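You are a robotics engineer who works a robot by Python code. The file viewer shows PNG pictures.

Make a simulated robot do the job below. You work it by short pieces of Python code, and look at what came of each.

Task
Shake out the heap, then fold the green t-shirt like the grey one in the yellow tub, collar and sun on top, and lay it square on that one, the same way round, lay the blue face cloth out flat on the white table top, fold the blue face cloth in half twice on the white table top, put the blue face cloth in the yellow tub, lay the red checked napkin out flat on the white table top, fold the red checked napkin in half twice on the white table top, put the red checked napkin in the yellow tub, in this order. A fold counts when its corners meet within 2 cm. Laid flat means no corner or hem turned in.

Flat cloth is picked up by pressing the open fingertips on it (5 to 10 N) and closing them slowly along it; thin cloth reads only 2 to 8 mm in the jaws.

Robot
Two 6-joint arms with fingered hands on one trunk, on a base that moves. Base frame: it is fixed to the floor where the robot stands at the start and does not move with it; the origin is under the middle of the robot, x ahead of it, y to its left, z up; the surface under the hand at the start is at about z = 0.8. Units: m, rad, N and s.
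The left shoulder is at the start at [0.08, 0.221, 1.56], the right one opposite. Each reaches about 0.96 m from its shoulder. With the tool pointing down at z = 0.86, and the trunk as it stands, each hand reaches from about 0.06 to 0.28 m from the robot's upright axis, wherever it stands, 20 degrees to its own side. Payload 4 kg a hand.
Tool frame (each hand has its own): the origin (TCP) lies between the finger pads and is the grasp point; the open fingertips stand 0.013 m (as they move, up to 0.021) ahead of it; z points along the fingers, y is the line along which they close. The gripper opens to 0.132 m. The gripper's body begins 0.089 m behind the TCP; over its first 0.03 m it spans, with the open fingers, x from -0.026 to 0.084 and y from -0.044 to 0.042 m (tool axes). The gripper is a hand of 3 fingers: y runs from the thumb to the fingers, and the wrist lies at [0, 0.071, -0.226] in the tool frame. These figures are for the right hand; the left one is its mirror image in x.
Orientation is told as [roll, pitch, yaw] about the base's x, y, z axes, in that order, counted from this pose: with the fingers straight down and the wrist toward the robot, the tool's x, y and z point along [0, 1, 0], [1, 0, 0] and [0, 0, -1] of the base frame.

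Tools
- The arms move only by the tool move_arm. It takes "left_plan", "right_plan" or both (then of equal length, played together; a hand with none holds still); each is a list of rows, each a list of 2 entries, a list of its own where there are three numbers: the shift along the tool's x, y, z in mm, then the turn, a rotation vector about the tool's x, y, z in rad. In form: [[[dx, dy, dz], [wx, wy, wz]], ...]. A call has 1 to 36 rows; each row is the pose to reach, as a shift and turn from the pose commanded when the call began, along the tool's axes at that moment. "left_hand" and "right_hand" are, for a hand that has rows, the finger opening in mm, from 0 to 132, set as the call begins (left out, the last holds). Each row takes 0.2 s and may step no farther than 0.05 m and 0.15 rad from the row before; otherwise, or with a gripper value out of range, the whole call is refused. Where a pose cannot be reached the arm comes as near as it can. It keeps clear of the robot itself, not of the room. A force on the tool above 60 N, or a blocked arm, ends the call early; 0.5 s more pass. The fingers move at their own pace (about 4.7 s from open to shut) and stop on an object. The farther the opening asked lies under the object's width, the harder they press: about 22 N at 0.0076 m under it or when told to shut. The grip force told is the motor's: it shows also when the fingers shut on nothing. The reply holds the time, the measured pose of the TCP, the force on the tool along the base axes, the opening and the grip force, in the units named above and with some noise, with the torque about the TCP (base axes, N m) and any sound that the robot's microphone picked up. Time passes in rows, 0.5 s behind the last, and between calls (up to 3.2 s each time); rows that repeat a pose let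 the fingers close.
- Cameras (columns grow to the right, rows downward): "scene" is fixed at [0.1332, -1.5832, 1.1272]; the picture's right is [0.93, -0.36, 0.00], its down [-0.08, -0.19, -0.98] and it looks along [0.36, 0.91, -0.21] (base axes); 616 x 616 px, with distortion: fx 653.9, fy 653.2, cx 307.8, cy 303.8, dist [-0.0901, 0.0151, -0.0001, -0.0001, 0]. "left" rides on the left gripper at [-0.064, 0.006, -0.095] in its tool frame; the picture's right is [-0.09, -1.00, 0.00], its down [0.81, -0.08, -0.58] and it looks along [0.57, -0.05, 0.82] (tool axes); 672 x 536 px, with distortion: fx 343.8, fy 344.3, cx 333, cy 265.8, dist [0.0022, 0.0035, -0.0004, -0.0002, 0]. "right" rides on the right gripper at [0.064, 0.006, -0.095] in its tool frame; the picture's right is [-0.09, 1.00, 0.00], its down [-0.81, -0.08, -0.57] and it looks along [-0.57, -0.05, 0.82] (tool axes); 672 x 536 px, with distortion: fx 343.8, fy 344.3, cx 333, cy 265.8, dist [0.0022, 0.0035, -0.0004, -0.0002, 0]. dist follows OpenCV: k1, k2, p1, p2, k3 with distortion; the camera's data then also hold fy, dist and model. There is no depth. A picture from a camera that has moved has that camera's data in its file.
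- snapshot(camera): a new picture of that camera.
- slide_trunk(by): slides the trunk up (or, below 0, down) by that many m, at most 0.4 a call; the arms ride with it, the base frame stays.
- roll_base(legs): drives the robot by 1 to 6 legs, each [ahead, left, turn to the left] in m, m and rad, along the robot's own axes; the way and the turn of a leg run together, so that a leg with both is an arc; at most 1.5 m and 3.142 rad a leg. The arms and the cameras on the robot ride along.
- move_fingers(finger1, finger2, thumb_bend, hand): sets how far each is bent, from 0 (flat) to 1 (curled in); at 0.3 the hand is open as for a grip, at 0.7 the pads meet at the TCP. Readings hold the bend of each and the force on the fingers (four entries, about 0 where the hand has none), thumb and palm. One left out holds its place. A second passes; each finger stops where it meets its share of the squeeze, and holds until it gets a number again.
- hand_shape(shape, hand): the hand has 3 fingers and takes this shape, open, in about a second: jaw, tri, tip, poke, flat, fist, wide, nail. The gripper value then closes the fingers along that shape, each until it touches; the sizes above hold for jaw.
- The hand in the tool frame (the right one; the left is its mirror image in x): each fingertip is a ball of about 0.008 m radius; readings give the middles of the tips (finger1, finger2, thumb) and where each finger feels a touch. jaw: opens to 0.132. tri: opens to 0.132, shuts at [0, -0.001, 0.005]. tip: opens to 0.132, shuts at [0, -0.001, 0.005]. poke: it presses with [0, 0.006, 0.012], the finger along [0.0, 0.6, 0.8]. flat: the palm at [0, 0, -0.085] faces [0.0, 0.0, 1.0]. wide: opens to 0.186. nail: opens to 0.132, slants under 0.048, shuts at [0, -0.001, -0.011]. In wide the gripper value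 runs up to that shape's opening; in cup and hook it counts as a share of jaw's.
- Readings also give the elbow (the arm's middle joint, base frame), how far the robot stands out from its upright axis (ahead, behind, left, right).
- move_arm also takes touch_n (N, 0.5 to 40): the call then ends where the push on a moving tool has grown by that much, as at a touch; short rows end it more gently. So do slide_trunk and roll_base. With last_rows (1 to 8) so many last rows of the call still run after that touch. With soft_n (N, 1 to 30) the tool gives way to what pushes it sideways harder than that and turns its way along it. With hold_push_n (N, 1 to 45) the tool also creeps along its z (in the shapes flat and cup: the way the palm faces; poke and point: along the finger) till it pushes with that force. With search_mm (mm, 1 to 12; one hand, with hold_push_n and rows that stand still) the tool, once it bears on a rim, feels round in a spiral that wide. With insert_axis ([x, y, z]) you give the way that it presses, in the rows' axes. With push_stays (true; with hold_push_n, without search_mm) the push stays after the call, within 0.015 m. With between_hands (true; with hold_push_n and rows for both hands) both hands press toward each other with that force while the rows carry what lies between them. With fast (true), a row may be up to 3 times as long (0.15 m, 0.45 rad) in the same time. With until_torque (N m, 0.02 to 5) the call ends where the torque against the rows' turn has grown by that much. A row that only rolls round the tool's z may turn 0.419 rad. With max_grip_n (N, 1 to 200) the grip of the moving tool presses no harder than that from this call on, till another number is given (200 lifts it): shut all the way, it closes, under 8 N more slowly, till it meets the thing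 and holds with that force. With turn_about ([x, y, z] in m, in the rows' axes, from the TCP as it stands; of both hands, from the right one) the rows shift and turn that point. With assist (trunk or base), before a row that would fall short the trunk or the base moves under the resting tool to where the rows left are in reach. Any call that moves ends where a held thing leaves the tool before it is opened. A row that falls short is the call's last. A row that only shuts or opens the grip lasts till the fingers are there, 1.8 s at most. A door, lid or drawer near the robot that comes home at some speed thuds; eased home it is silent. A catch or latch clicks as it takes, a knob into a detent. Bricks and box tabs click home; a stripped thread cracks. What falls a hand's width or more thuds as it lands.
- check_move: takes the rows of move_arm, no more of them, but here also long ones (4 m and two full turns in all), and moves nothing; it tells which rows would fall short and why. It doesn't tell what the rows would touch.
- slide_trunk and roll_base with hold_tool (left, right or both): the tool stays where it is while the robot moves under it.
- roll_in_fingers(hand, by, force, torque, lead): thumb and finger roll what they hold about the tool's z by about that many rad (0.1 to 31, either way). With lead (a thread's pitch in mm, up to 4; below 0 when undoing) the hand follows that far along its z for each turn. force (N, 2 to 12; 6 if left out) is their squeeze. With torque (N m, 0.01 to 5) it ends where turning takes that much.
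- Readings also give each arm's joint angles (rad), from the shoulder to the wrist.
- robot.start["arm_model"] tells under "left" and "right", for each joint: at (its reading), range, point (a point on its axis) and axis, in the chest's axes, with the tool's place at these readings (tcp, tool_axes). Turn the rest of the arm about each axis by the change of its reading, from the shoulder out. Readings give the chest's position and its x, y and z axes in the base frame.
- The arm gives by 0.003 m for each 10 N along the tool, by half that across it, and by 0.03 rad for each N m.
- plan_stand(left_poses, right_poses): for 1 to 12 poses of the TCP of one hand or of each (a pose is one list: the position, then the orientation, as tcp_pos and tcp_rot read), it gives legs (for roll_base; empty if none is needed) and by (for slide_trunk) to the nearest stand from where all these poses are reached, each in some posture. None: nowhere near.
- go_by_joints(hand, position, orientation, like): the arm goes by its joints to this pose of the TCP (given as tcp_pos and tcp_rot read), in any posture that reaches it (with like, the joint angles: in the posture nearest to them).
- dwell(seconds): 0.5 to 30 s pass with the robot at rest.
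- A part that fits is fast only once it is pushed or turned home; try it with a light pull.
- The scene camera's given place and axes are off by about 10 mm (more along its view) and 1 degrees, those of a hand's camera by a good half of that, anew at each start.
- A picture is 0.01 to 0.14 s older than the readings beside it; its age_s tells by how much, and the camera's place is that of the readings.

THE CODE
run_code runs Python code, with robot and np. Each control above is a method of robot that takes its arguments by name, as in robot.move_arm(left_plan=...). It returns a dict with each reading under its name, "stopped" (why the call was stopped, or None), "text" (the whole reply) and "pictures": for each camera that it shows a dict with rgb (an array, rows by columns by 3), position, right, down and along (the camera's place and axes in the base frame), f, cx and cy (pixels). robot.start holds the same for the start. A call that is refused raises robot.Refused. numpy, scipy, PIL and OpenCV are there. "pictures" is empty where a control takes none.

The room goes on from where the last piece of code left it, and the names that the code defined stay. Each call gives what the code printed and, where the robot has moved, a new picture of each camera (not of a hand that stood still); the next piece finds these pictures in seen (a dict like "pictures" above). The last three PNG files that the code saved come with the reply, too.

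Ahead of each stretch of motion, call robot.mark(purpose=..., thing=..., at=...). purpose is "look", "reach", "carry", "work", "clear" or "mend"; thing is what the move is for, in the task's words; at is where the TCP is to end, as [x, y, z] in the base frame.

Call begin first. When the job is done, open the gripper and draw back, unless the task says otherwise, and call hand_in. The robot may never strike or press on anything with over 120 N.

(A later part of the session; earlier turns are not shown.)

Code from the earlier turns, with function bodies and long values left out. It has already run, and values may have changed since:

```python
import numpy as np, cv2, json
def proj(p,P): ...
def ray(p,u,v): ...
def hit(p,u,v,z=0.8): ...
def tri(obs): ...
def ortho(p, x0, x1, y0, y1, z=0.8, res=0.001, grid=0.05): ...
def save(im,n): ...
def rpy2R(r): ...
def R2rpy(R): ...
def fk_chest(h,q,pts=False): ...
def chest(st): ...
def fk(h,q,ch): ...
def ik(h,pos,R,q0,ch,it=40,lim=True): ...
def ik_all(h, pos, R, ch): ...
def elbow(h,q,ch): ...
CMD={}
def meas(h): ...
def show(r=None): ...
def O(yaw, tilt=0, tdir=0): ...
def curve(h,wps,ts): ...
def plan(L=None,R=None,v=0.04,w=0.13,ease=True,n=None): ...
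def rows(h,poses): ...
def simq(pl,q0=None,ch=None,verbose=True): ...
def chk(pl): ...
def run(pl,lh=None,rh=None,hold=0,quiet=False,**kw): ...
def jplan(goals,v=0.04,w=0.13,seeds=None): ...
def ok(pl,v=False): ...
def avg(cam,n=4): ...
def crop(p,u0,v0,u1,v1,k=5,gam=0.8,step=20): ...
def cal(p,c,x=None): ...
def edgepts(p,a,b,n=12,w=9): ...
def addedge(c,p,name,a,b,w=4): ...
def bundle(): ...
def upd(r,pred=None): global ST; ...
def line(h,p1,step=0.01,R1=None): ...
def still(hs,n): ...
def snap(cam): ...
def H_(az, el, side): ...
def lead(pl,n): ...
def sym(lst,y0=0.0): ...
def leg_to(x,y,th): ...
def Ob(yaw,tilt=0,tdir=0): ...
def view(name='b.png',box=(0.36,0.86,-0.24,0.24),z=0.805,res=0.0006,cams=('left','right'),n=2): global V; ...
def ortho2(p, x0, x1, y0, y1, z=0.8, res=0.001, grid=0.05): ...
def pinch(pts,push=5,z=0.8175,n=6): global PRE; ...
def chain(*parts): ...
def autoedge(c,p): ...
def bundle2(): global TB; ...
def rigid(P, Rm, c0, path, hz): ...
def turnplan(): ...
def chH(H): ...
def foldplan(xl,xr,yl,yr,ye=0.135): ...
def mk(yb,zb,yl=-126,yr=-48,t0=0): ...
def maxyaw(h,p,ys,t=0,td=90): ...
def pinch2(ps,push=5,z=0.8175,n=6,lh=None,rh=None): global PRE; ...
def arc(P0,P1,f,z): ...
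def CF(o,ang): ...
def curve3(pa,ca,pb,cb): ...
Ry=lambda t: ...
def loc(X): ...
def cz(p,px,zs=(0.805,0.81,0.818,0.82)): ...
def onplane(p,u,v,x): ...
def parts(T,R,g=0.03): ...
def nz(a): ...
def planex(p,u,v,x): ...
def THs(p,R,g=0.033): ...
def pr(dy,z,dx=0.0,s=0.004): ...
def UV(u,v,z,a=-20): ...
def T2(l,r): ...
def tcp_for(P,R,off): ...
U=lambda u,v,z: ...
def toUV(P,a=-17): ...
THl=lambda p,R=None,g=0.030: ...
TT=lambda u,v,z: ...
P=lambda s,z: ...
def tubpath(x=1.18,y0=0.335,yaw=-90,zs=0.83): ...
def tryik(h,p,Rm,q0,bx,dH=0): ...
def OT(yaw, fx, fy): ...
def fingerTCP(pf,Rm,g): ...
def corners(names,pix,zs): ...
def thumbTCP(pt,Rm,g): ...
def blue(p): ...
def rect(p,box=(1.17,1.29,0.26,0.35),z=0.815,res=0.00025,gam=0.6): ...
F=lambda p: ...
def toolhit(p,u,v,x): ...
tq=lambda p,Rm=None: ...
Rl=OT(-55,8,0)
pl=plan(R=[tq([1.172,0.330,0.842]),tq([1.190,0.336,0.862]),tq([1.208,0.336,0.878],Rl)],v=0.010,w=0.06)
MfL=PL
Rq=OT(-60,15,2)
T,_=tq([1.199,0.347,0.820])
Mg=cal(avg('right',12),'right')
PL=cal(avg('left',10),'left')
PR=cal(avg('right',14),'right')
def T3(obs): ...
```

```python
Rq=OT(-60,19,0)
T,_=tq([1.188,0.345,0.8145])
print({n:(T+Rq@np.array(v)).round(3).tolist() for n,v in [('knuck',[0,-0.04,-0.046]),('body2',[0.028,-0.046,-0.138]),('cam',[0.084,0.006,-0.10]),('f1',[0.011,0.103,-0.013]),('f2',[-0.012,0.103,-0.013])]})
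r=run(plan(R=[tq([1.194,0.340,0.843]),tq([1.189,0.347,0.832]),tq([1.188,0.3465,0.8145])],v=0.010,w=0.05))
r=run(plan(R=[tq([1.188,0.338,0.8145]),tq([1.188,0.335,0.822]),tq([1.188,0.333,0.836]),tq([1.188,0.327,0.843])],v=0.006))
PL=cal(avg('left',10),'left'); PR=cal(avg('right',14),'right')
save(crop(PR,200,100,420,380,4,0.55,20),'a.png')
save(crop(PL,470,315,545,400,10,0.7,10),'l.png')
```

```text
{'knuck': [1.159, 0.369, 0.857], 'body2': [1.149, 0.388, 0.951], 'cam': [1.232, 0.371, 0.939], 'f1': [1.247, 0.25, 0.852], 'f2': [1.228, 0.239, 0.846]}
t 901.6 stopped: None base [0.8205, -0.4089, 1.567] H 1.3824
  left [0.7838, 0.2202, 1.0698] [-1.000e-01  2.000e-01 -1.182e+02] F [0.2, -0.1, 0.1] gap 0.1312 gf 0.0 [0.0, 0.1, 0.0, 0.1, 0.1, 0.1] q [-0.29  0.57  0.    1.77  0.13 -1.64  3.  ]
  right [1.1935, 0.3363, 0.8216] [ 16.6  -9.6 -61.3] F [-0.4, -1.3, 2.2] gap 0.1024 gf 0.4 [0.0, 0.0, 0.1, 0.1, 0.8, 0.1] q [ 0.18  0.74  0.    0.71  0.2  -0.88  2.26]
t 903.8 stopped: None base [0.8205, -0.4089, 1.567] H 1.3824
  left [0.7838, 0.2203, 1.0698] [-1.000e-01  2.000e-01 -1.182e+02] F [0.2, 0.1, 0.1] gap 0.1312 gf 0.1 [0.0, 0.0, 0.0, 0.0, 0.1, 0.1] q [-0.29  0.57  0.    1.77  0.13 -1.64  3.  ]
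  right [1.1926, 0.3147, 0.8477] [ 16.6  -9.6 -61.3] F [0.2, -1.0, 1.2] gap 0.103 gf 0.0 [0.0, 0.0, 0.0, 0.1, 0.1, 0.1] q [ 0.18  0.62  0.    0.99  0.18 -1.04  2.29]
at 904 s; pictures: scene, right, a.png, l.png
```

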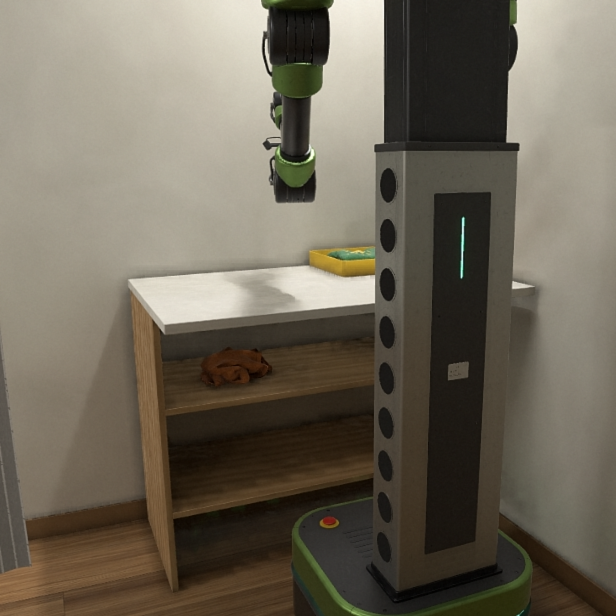

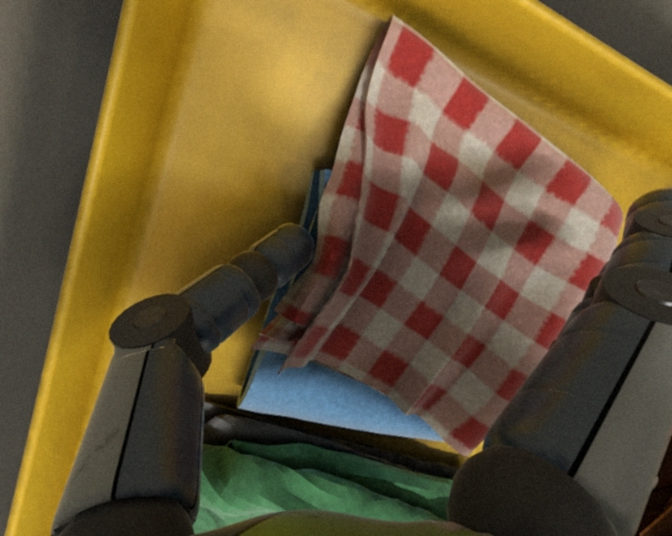

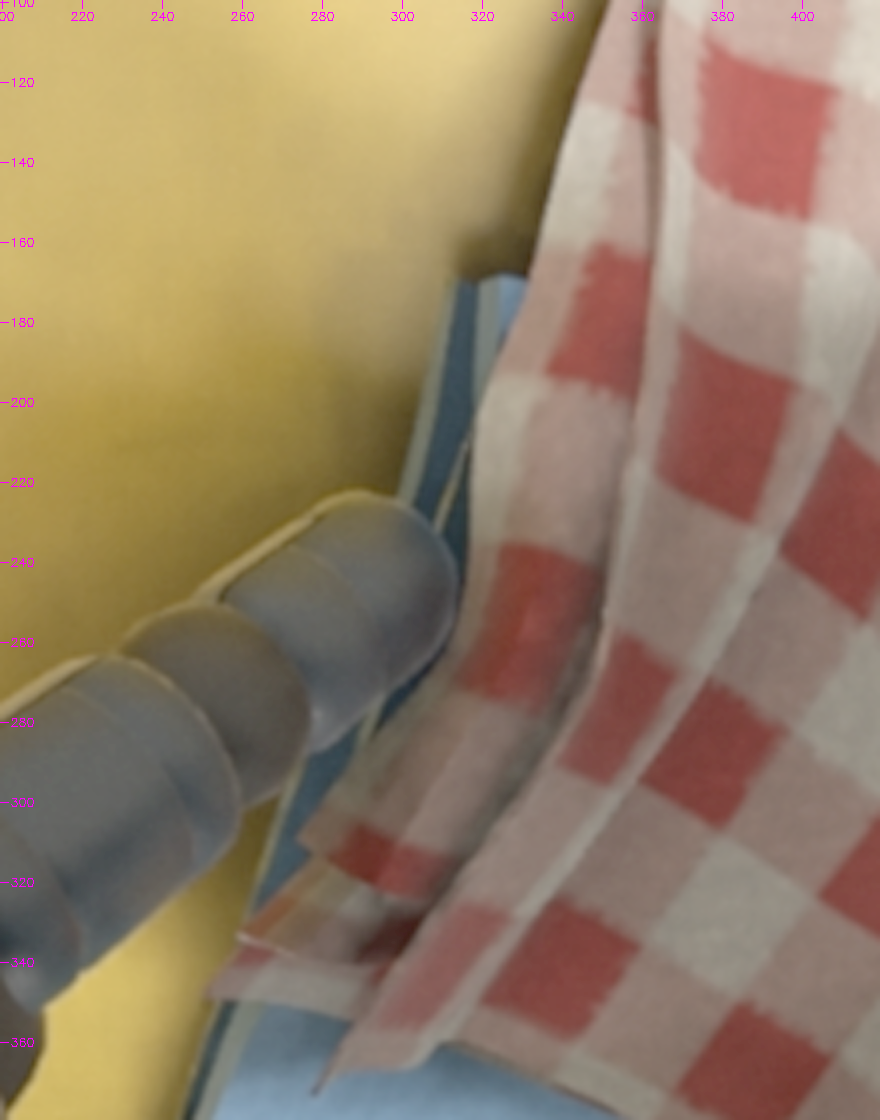

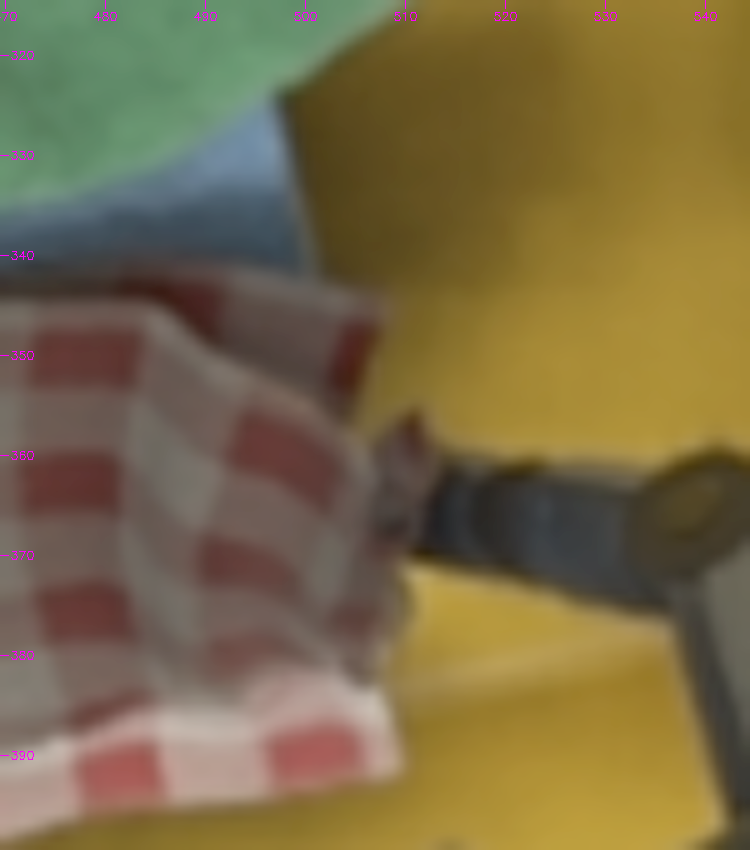

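```python
Mh=PR; MhL=PL
print('B',hit(PR,312.5,169,0.8094).round(4),'C',hit(PR,322,168.5,0.826).round(4))
r=run(plan(R=[tq([1.174,0.3215,0.843])],v=0.004))
PL=cal(avg('left',10),'left'); PR=cal(avg('right',14),'right')
save(np.vstack([rect(p,box=(1.09,1.29,0.27,0.35),z=0.83,res=0.00017,gam=0.6)[:470,:1170] for p in (Mh,PR)]),'a.png')
save(np.hstack([crop(p,475,315,535,395,8,0.7,10) for p in (MhL,PL)]),'l.png')
```

```text
B [1.2172 0.3254 0.8094] C [1.2188 0.3234 0.826 ]
t 905.3 stopped: None base [0.8205, -0.4089, 1.567] H 1.3824
  left [0.7838, 0.2203, 1.0699] [-1.000e-01  2.000e-01 -1.182e+02] F [0.3, -0.3, 0.0] gap 0.1312 gf 0.0 [0.1, 0.0, 0.0, 0.0, 0.0, 0.0] q [-0.29  0.57  0.    1.77  0.13 -1.64  3.  ]
  right [1.1798, 0.3109, 0.8486] [ 16.6  -8.9 -61.3] F [-0.2, -0.9, 1.2] gap 0.103 gf 0.0 [0.0, 0.0, 0.1, 0.0, 0.0, 0.1] q [ 0.16  0.59  0.    1.04  0.17 -1.05  2.31]
at 905 s; pictures: scene, right, a.png, l.png
```

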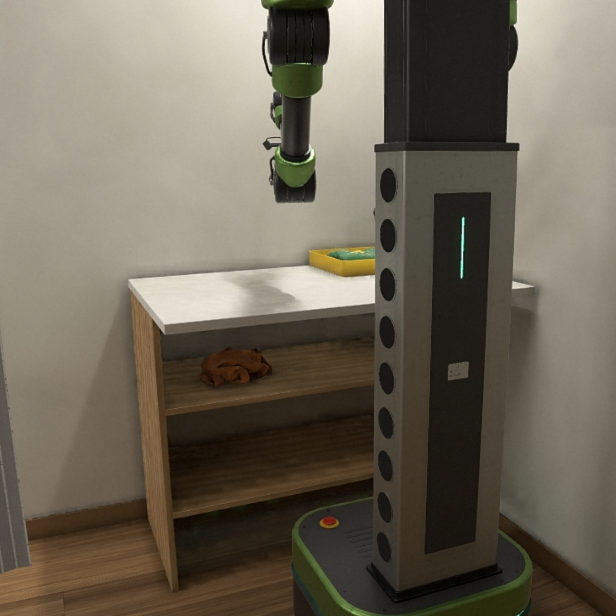

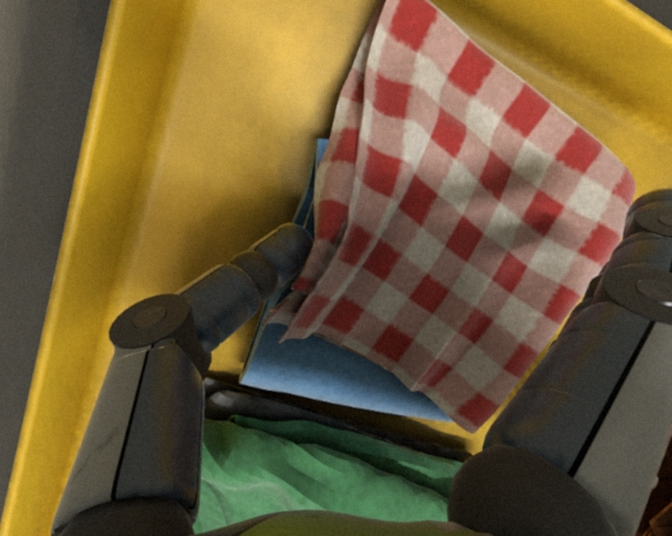

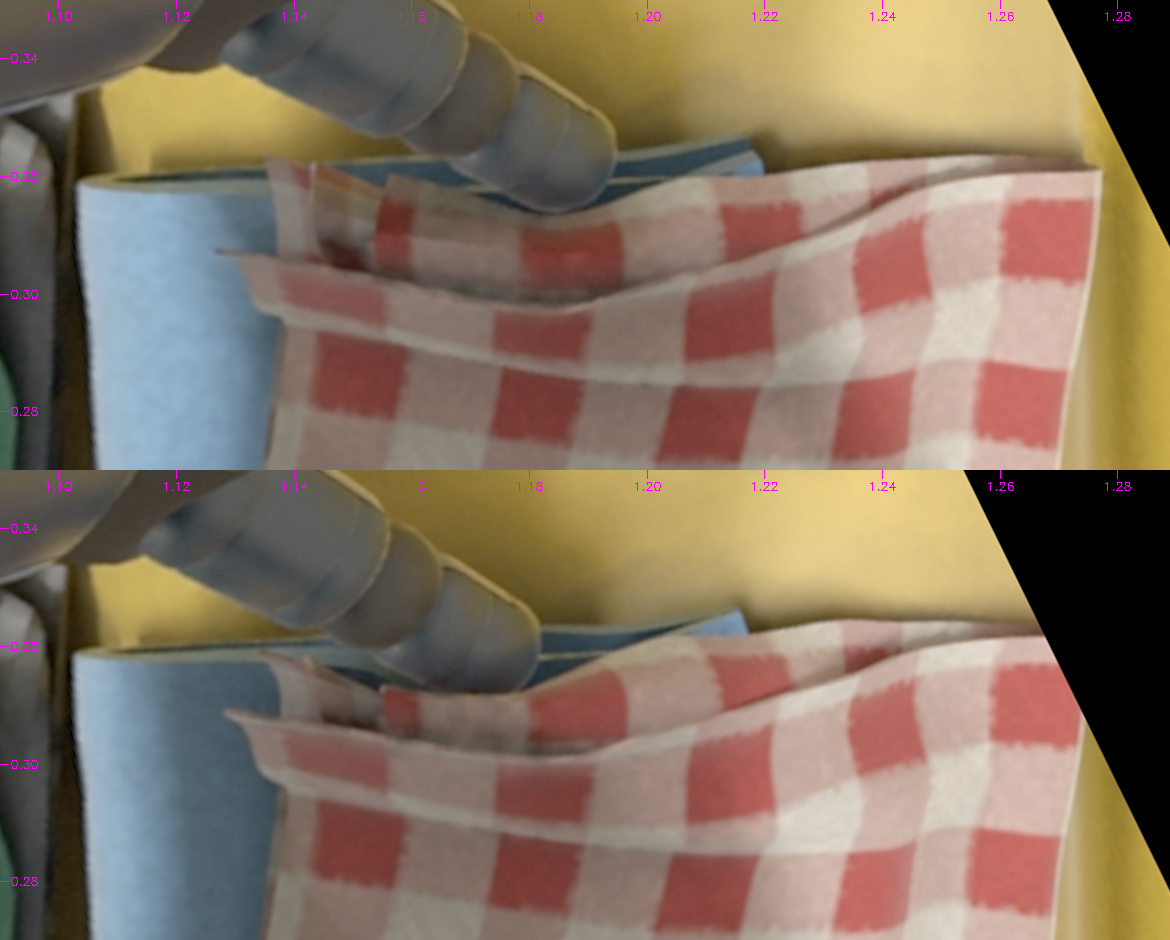

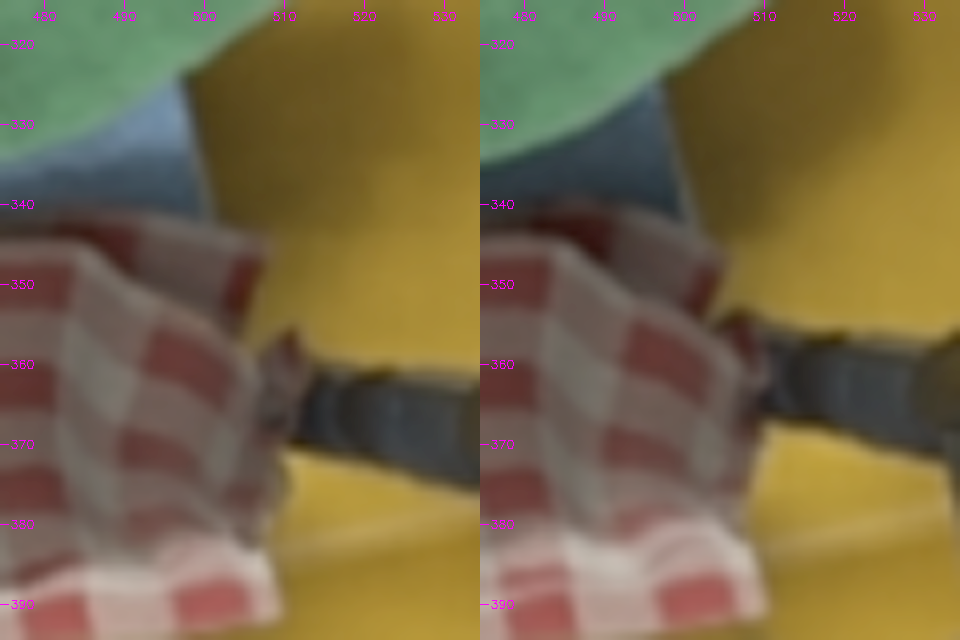

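```python
Mi=PR; MiL=PL
r=run(plan(R=[tq([1.180,0.319,0.852])],v=0.004))
PL=cal(avg('left',10),'left'); PR=cal(avg('right',14),'right')
save(crop(PR,220,120,420,380,4,0.55,20),'a.png')
save(np.hstack([crop(p,475,315,535,395,8,0.7,10) for p in (MiL,PL)]),'l.png')
```

```text
t 906.8 stopped: None base [0.8205, -0.4089, 1.567] H 1.3824
  left [0.7838, 0.2203, 1.0698] [-1.000e-01  2.000e-01 -1.182e+02] F [0.4, 0.0, -0.2] gap 0.1312 gf 0.1 [0.0, 0.0, 0.0, 0.0, 0.0, 0.1] q [-0.29  0.57  0.    1.77  0.13 -1.64  3.  ]
  right [1.1842, 0.3078, 0.8573] [ 16.5  -9.5 -61.7] F [-0.9, -0.8, 1.0] gap 0.103 gf 0.0 [0.0, 0.1, 0.0, 0.0, 0.1, 0.1] q [ 0.17  0.59  0.    1.07  0.16 -1.09  2.32]
at 907 s; pictures: scene, right, a.png, l.png
```

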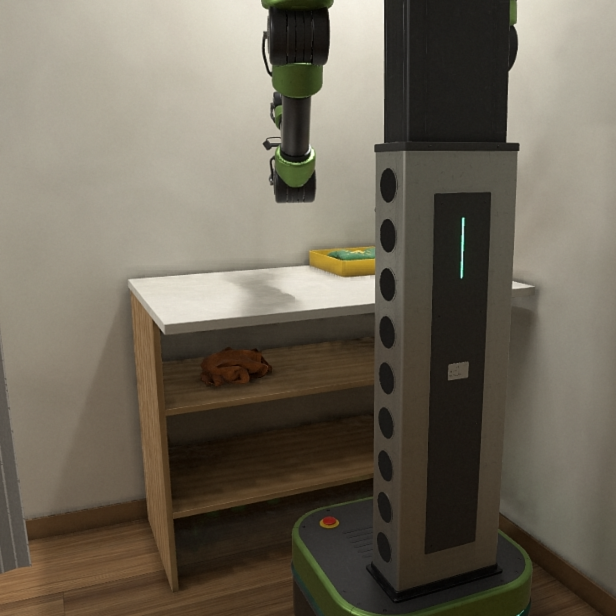

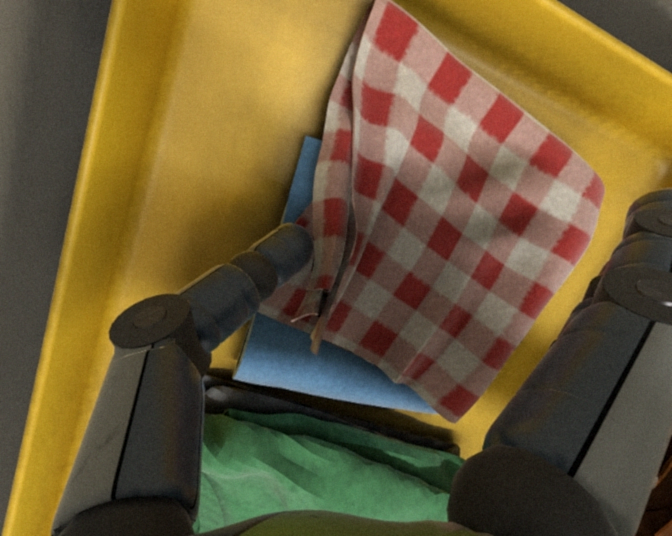

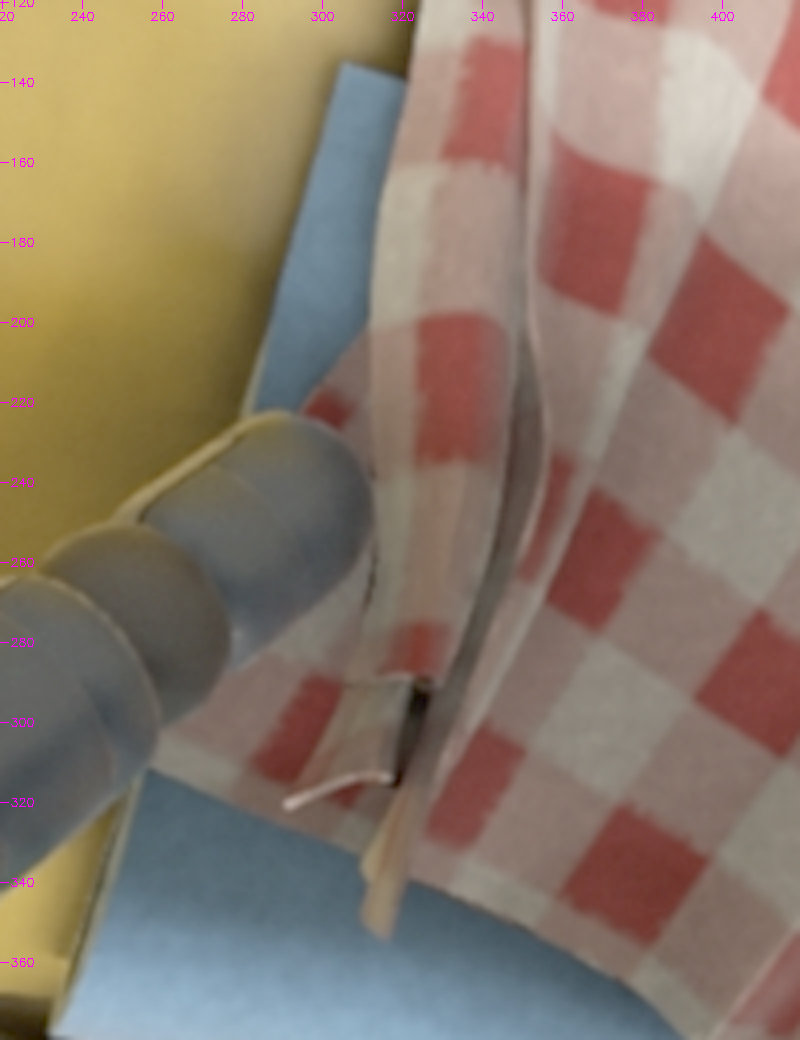

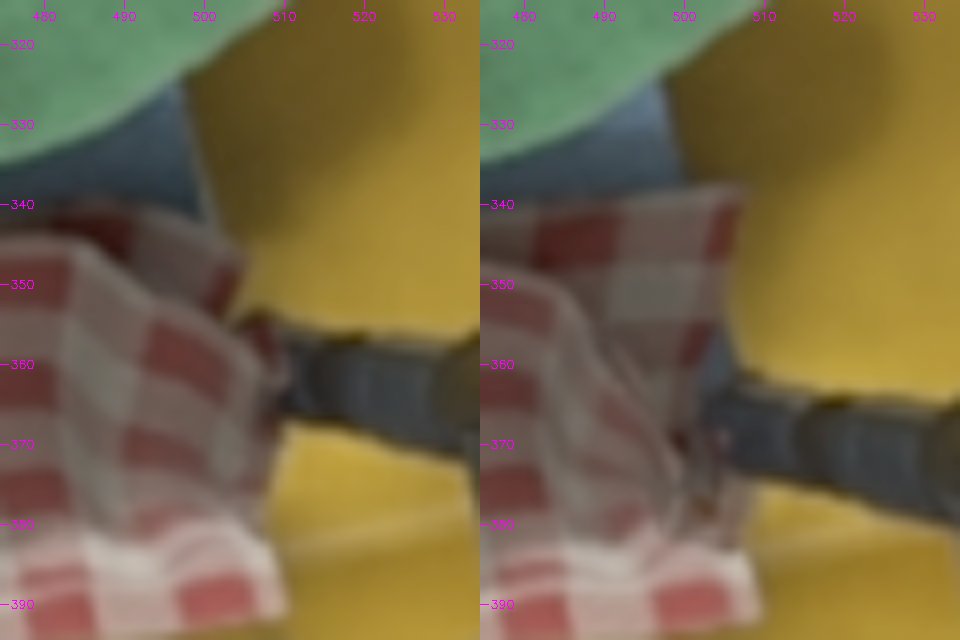

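```python
Mj=PR; MjL=PL
r=robot.move_fingers(finger1=0.72,finger2=0.72,hand='right'); upd(r)
r=robot.dwell(seconds=1.0); upd(r); show(); print(r['right_bend'],r['right_fingertips'])
PL=cal(avg('left',10),'left'); PR=cal(avg('right',14),'right')
save(crop(PR,220,120,420,380,4,0.55,20),'a.png')
save(np.hstack([crop(p,465,315,535,405,7,0.7,10) for p in (MjL,PL)]),'l.png')
```

```text
t 909.3 stopped: None base [0.8205, -0.4089, 1.567] H 1.3824
  left [0.7838, 0.2203, 1.0698] [-1.000e-01  2.000e-01 -1.182e+02] F [0.3, -0.1, -0.1] gap 0.1312 gf 0.0 [0.0, 0.0, 0.0, 0.0, 0.0, 0.1] q [-0.29  0.57  0.    1.77  0.13 -1.64  3.  ]
  right [1.1845, 0.308, 0.8581] [ 16.5  -9.5 -61.7] F [-0.9, -0.8, 1.2] gap 0.0068 gf 0.2 [0.1, 0.0, 0.0, 0.0, 0.1, 0.0] q [ 0.17  0.59  0.    1.07  0.16 -1.09  2.32]
[0.71, 0.62, 0.69] [[0.0118, 0.0054, 0.0034], [-0.0118, 0.0178, 0.0104], [-0.0002, -0.0131, 0.005]]
at 910 s; pictures: scene, right, a.png, l.png
```

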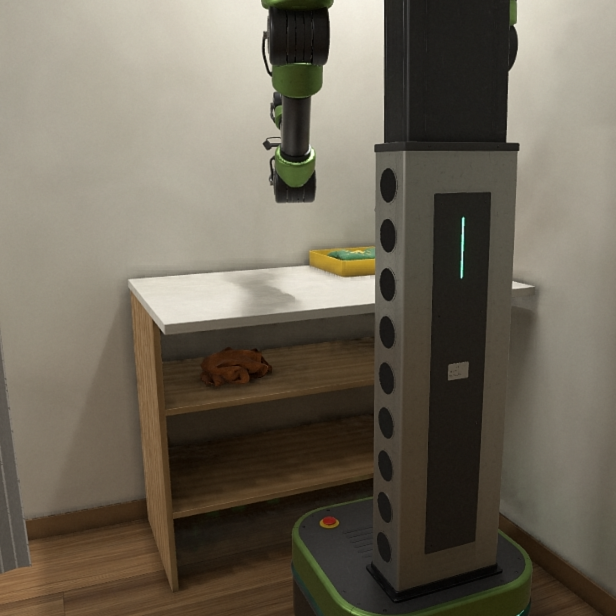

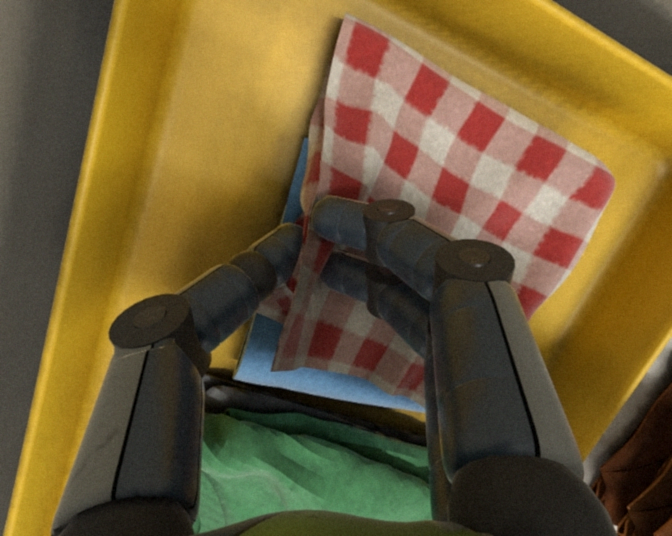

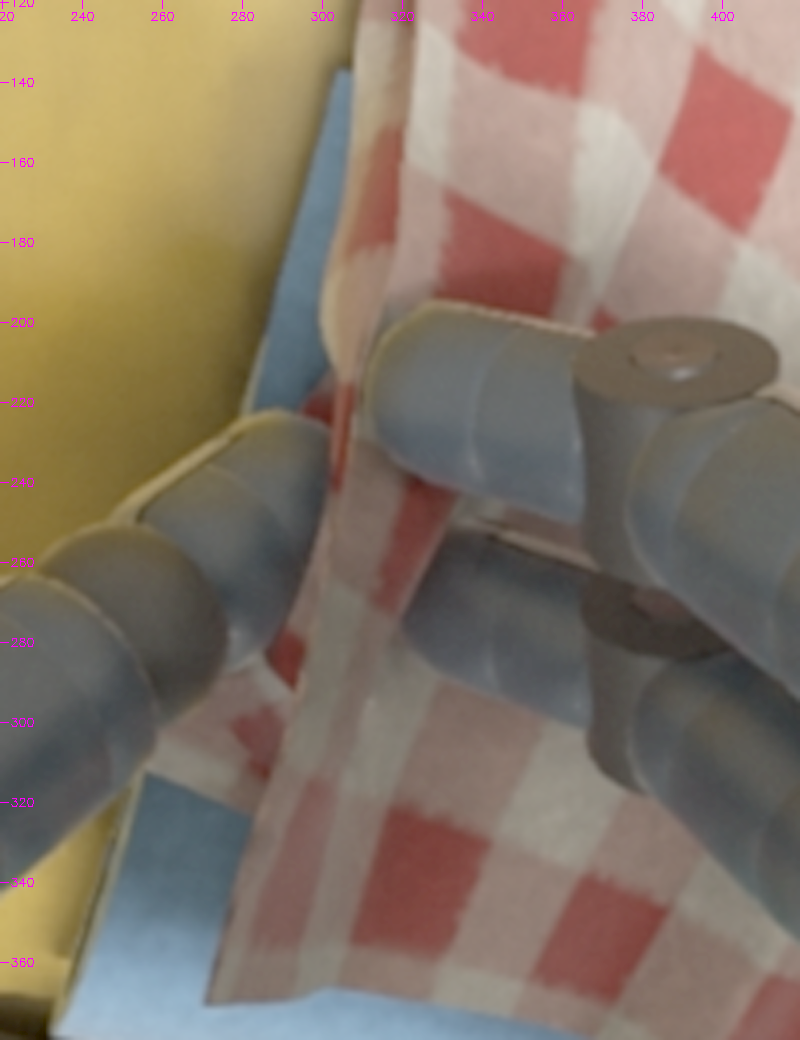

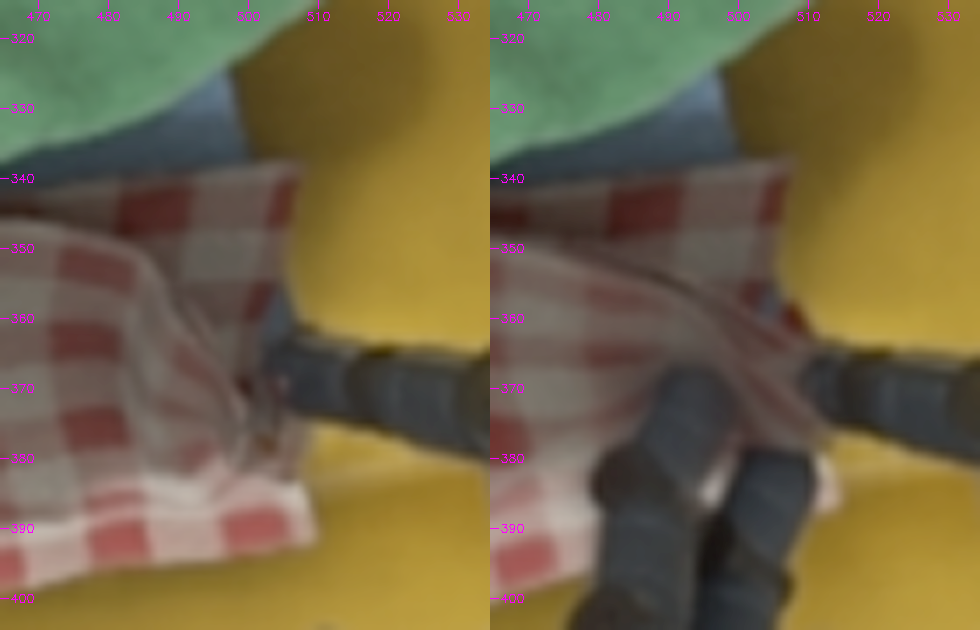

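```python
Mk=PR; MkL=PL
robot.mark(purpose="mend",thing="red checked napkin",at=[float(x) for x in tq([1.167,0.311,0.851])[0]])
pl=plan(R=[tq([1.167,0.311,0.851])],v=0.004); pl['right']=[CMD['right']]+pl['right']
r=run(pl); print(r['right_bend'])
PL=cal(avg('left',10),'left'); PR=cal(avg('right',14),'right')
save(np.hstack([rect(p,box=(1.08,1.30,0.14,0.36),z=0.83,res=0.00033,gam=0.7) for p in (Mk,PR)]),'a.png')
save(np.hstack([crop(p,445,315,535,415,6,0.7,10) for p in (MkL,PL)]),'l.png')
```

```text
t 912.3 stopped: None base [0.8205, -0.4089, 1.567] H 1.3824
  left [0.7838, 0.2203, 1.0698] [-1.000e-01  2.000e-01 -1.182e+02] F [0.2, 0.0, -0.1] gap 0.1312 gf 0.1 [0.0, 0.0, 0.0, 0.0, 0.1, 0.0] q [-0.29  0.57  0.    1.77  0.13 -1.64  3.  ]
  right [1.1718, 0.2995, 0.8564] [ 16.4  -9.5 -61.2] F [-0.2, -1.3, 1.4] gap 0.0063 gf 0.2 [0.0, 0.0, 0.0, 0.1, 0.1, 0.0] q [ 0.15  0.56  0.    1.12  0.16 -1.11  2.33]
[0.72, 0.72, 0.69]
at 912 s; pictures: scene, right, a.png, l.png
```

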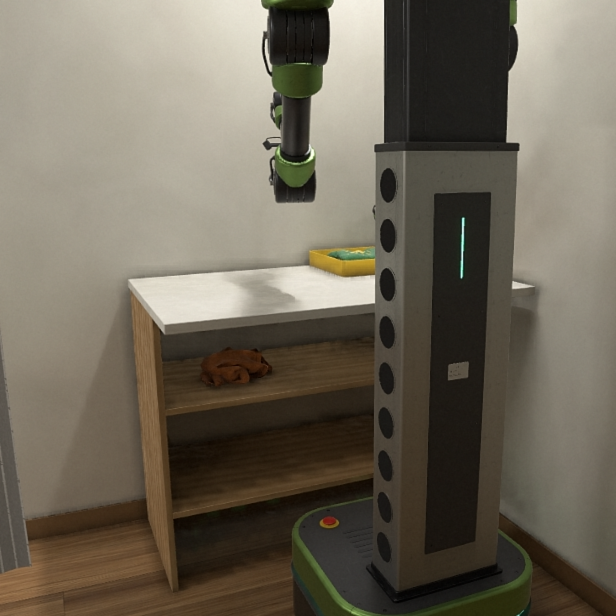

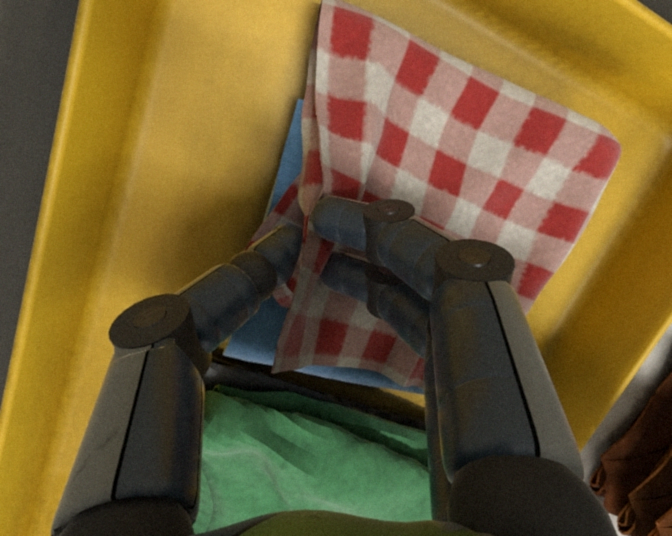

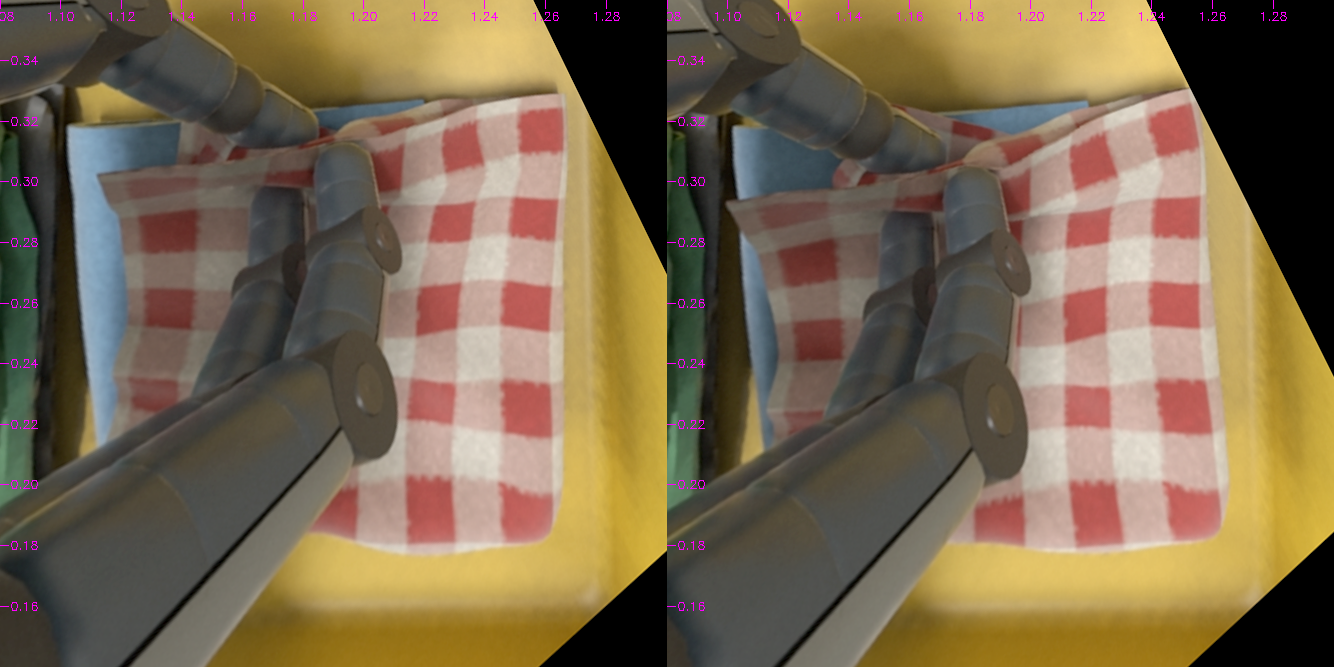

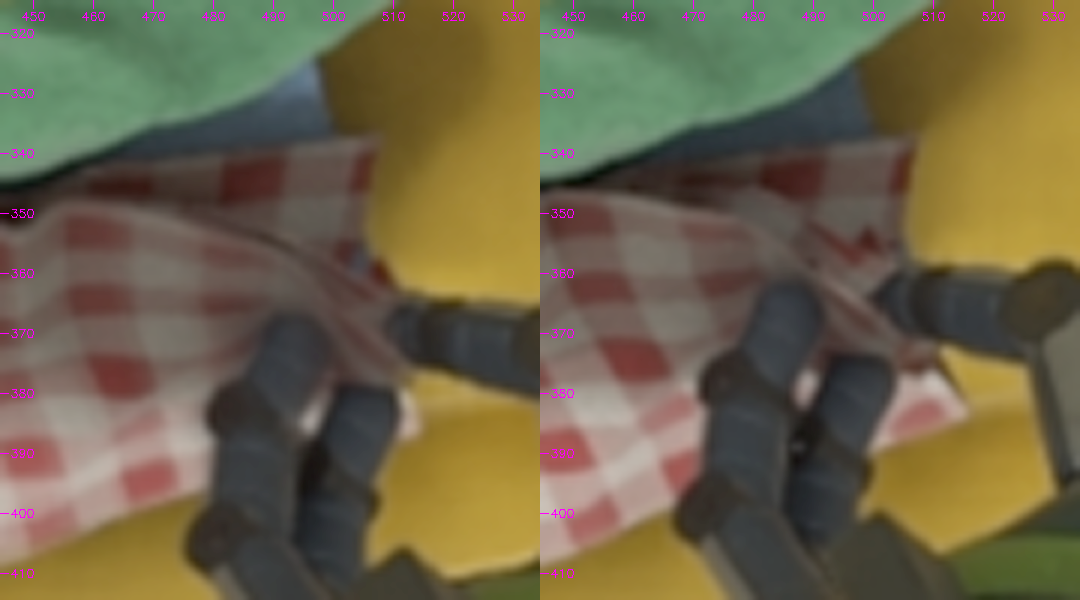

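```python
show()
PL=cal(avg('left',4),'left'); PR=cal(avg('right',4),'right')
save(crop(PL,440,280,620,420,6,0.8,10),'a.png')
save(crop(PR,0,0,672,536,1.6,0.8,50),'b.png')
save(rect(PL,box=(1.05,1.32,0.15,0.40),z=0.835,res=0.0003,gam=0.8),'c.png')
```

```text
t 912.3 stopped: None base [0.8205, -0.4089, 1.567] H 1.3824
  left [0.7838, 0.2203, 1.0698] [-1.000e-01  2.000e-01 -1.182e+02] F [0.2, 0.0, -0.1] gap 0.1312 gf 0.1 [0.0, 0.0, 0.0, 0.0, 0.1, 0.0] q [-0.29  0.57  0.    1.77  0.13 -1.64  3.  ]
  right [1.1718, 0.2995, 0.8564] [ 16.4  -9.5 -61.2] F [-0.2, -1.3, 1.4] gap 0.0063 gf 0.2 [0.0, 0.0, 0.0, 0.1, 0.1, 0.0] q [ 0.15  0.56  0.    1.12  0.16 -1.11  2.33]
at 912 s; pictures: a.png, b.png, c.png
```

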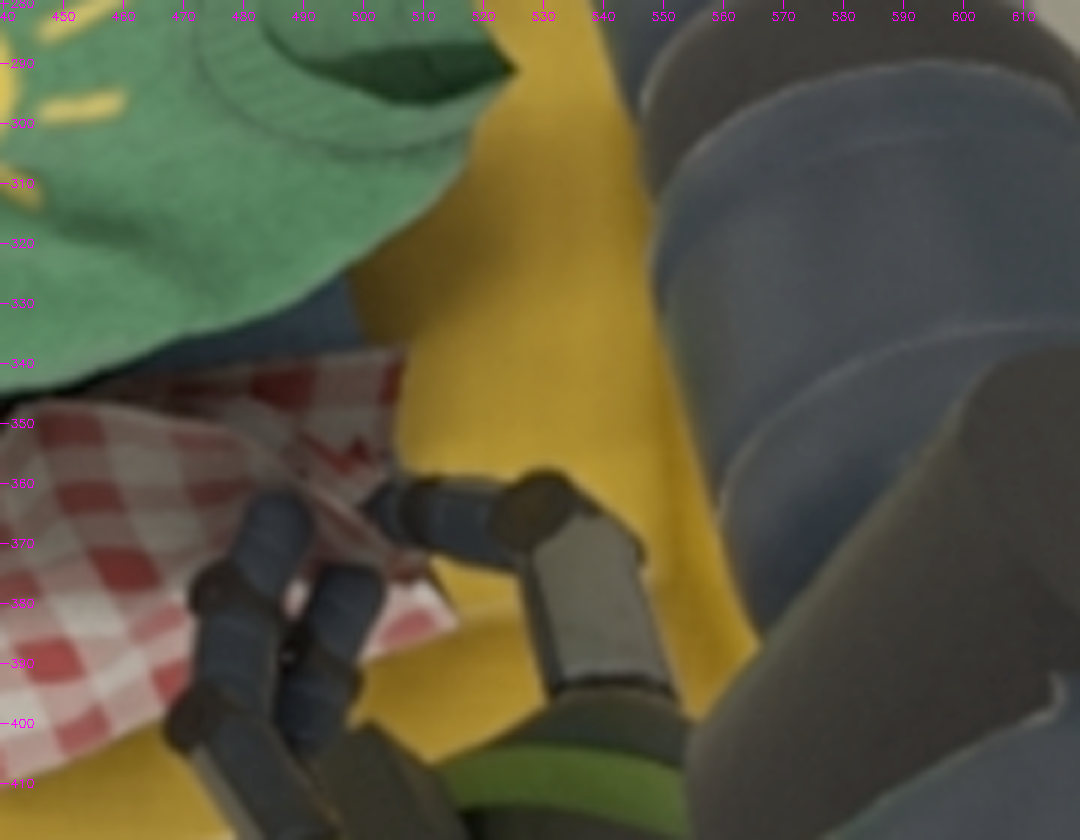

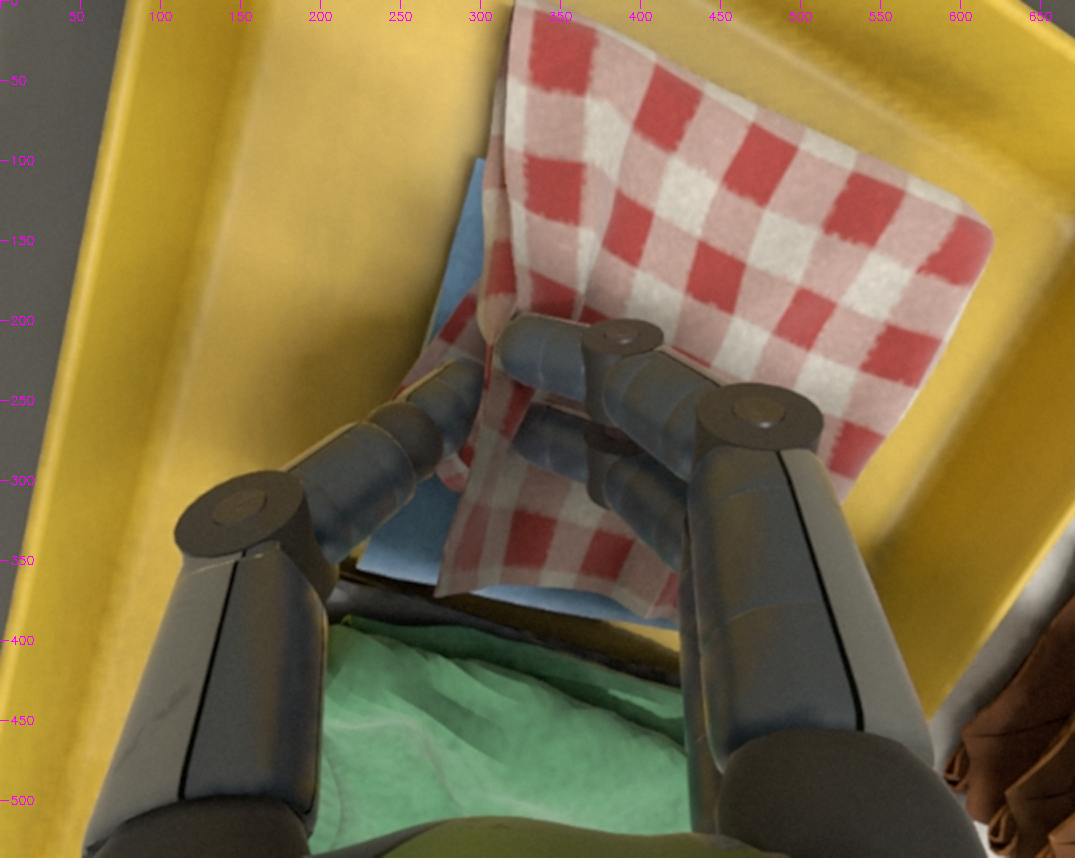

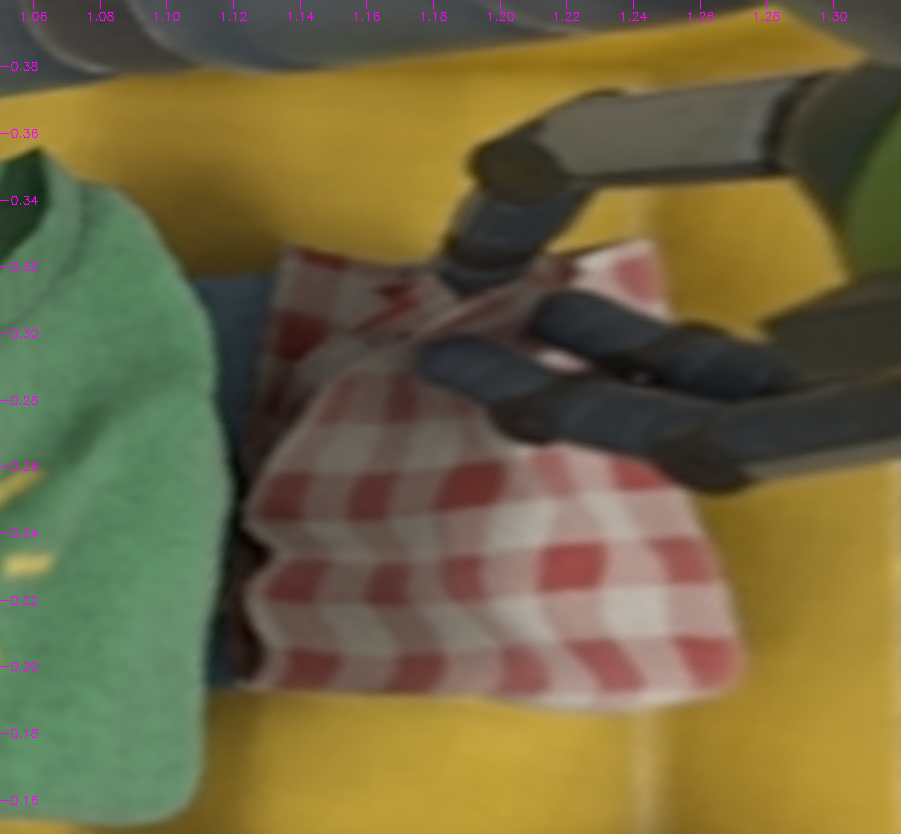

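```python
PL=cal(avg('left',8),'left'); PR=cal(avg('right',8),'right')
save(crop(PR,210,160,390,400,5,0.65,10),'a.png')
save(crop(PL,465,325,525,390,14,0.6,5),'b.png')
print(T2((506.5,338),(273,373)))
print(proj(PR,np.array([1.141,0.329,0.828])), proj(PL,np.array([1.141,0.329,0.828])))
for z in (0.828,0.835,0.84,0.845): print(z, hit(PR,273,373,z), hit(PL,506.5,338,z))
```

```text
(array([1.114 , 0.3091, 0.8557]), np.float64(30.2))
[227.92441274 271.64230677] [507.40904658 335.68696554]
0.828 [1.09825389 0.29196551 0.828     ] [1.14523518 0.32734744 0.828     ]
0.835 [1.10283888 0.29350111 0.835     ] [1.13645311 0.32547966 0.835     ]
0.84 [1.10611388 0.29459796 0.84      ] [1.1301802  0.32414553 0.84      ]
0.845 [1.10938887 0.29569481 0.845     ] [1.12390729 0.3228114  0.845     ]
at 912 s; pictures: a.png, b.png
```

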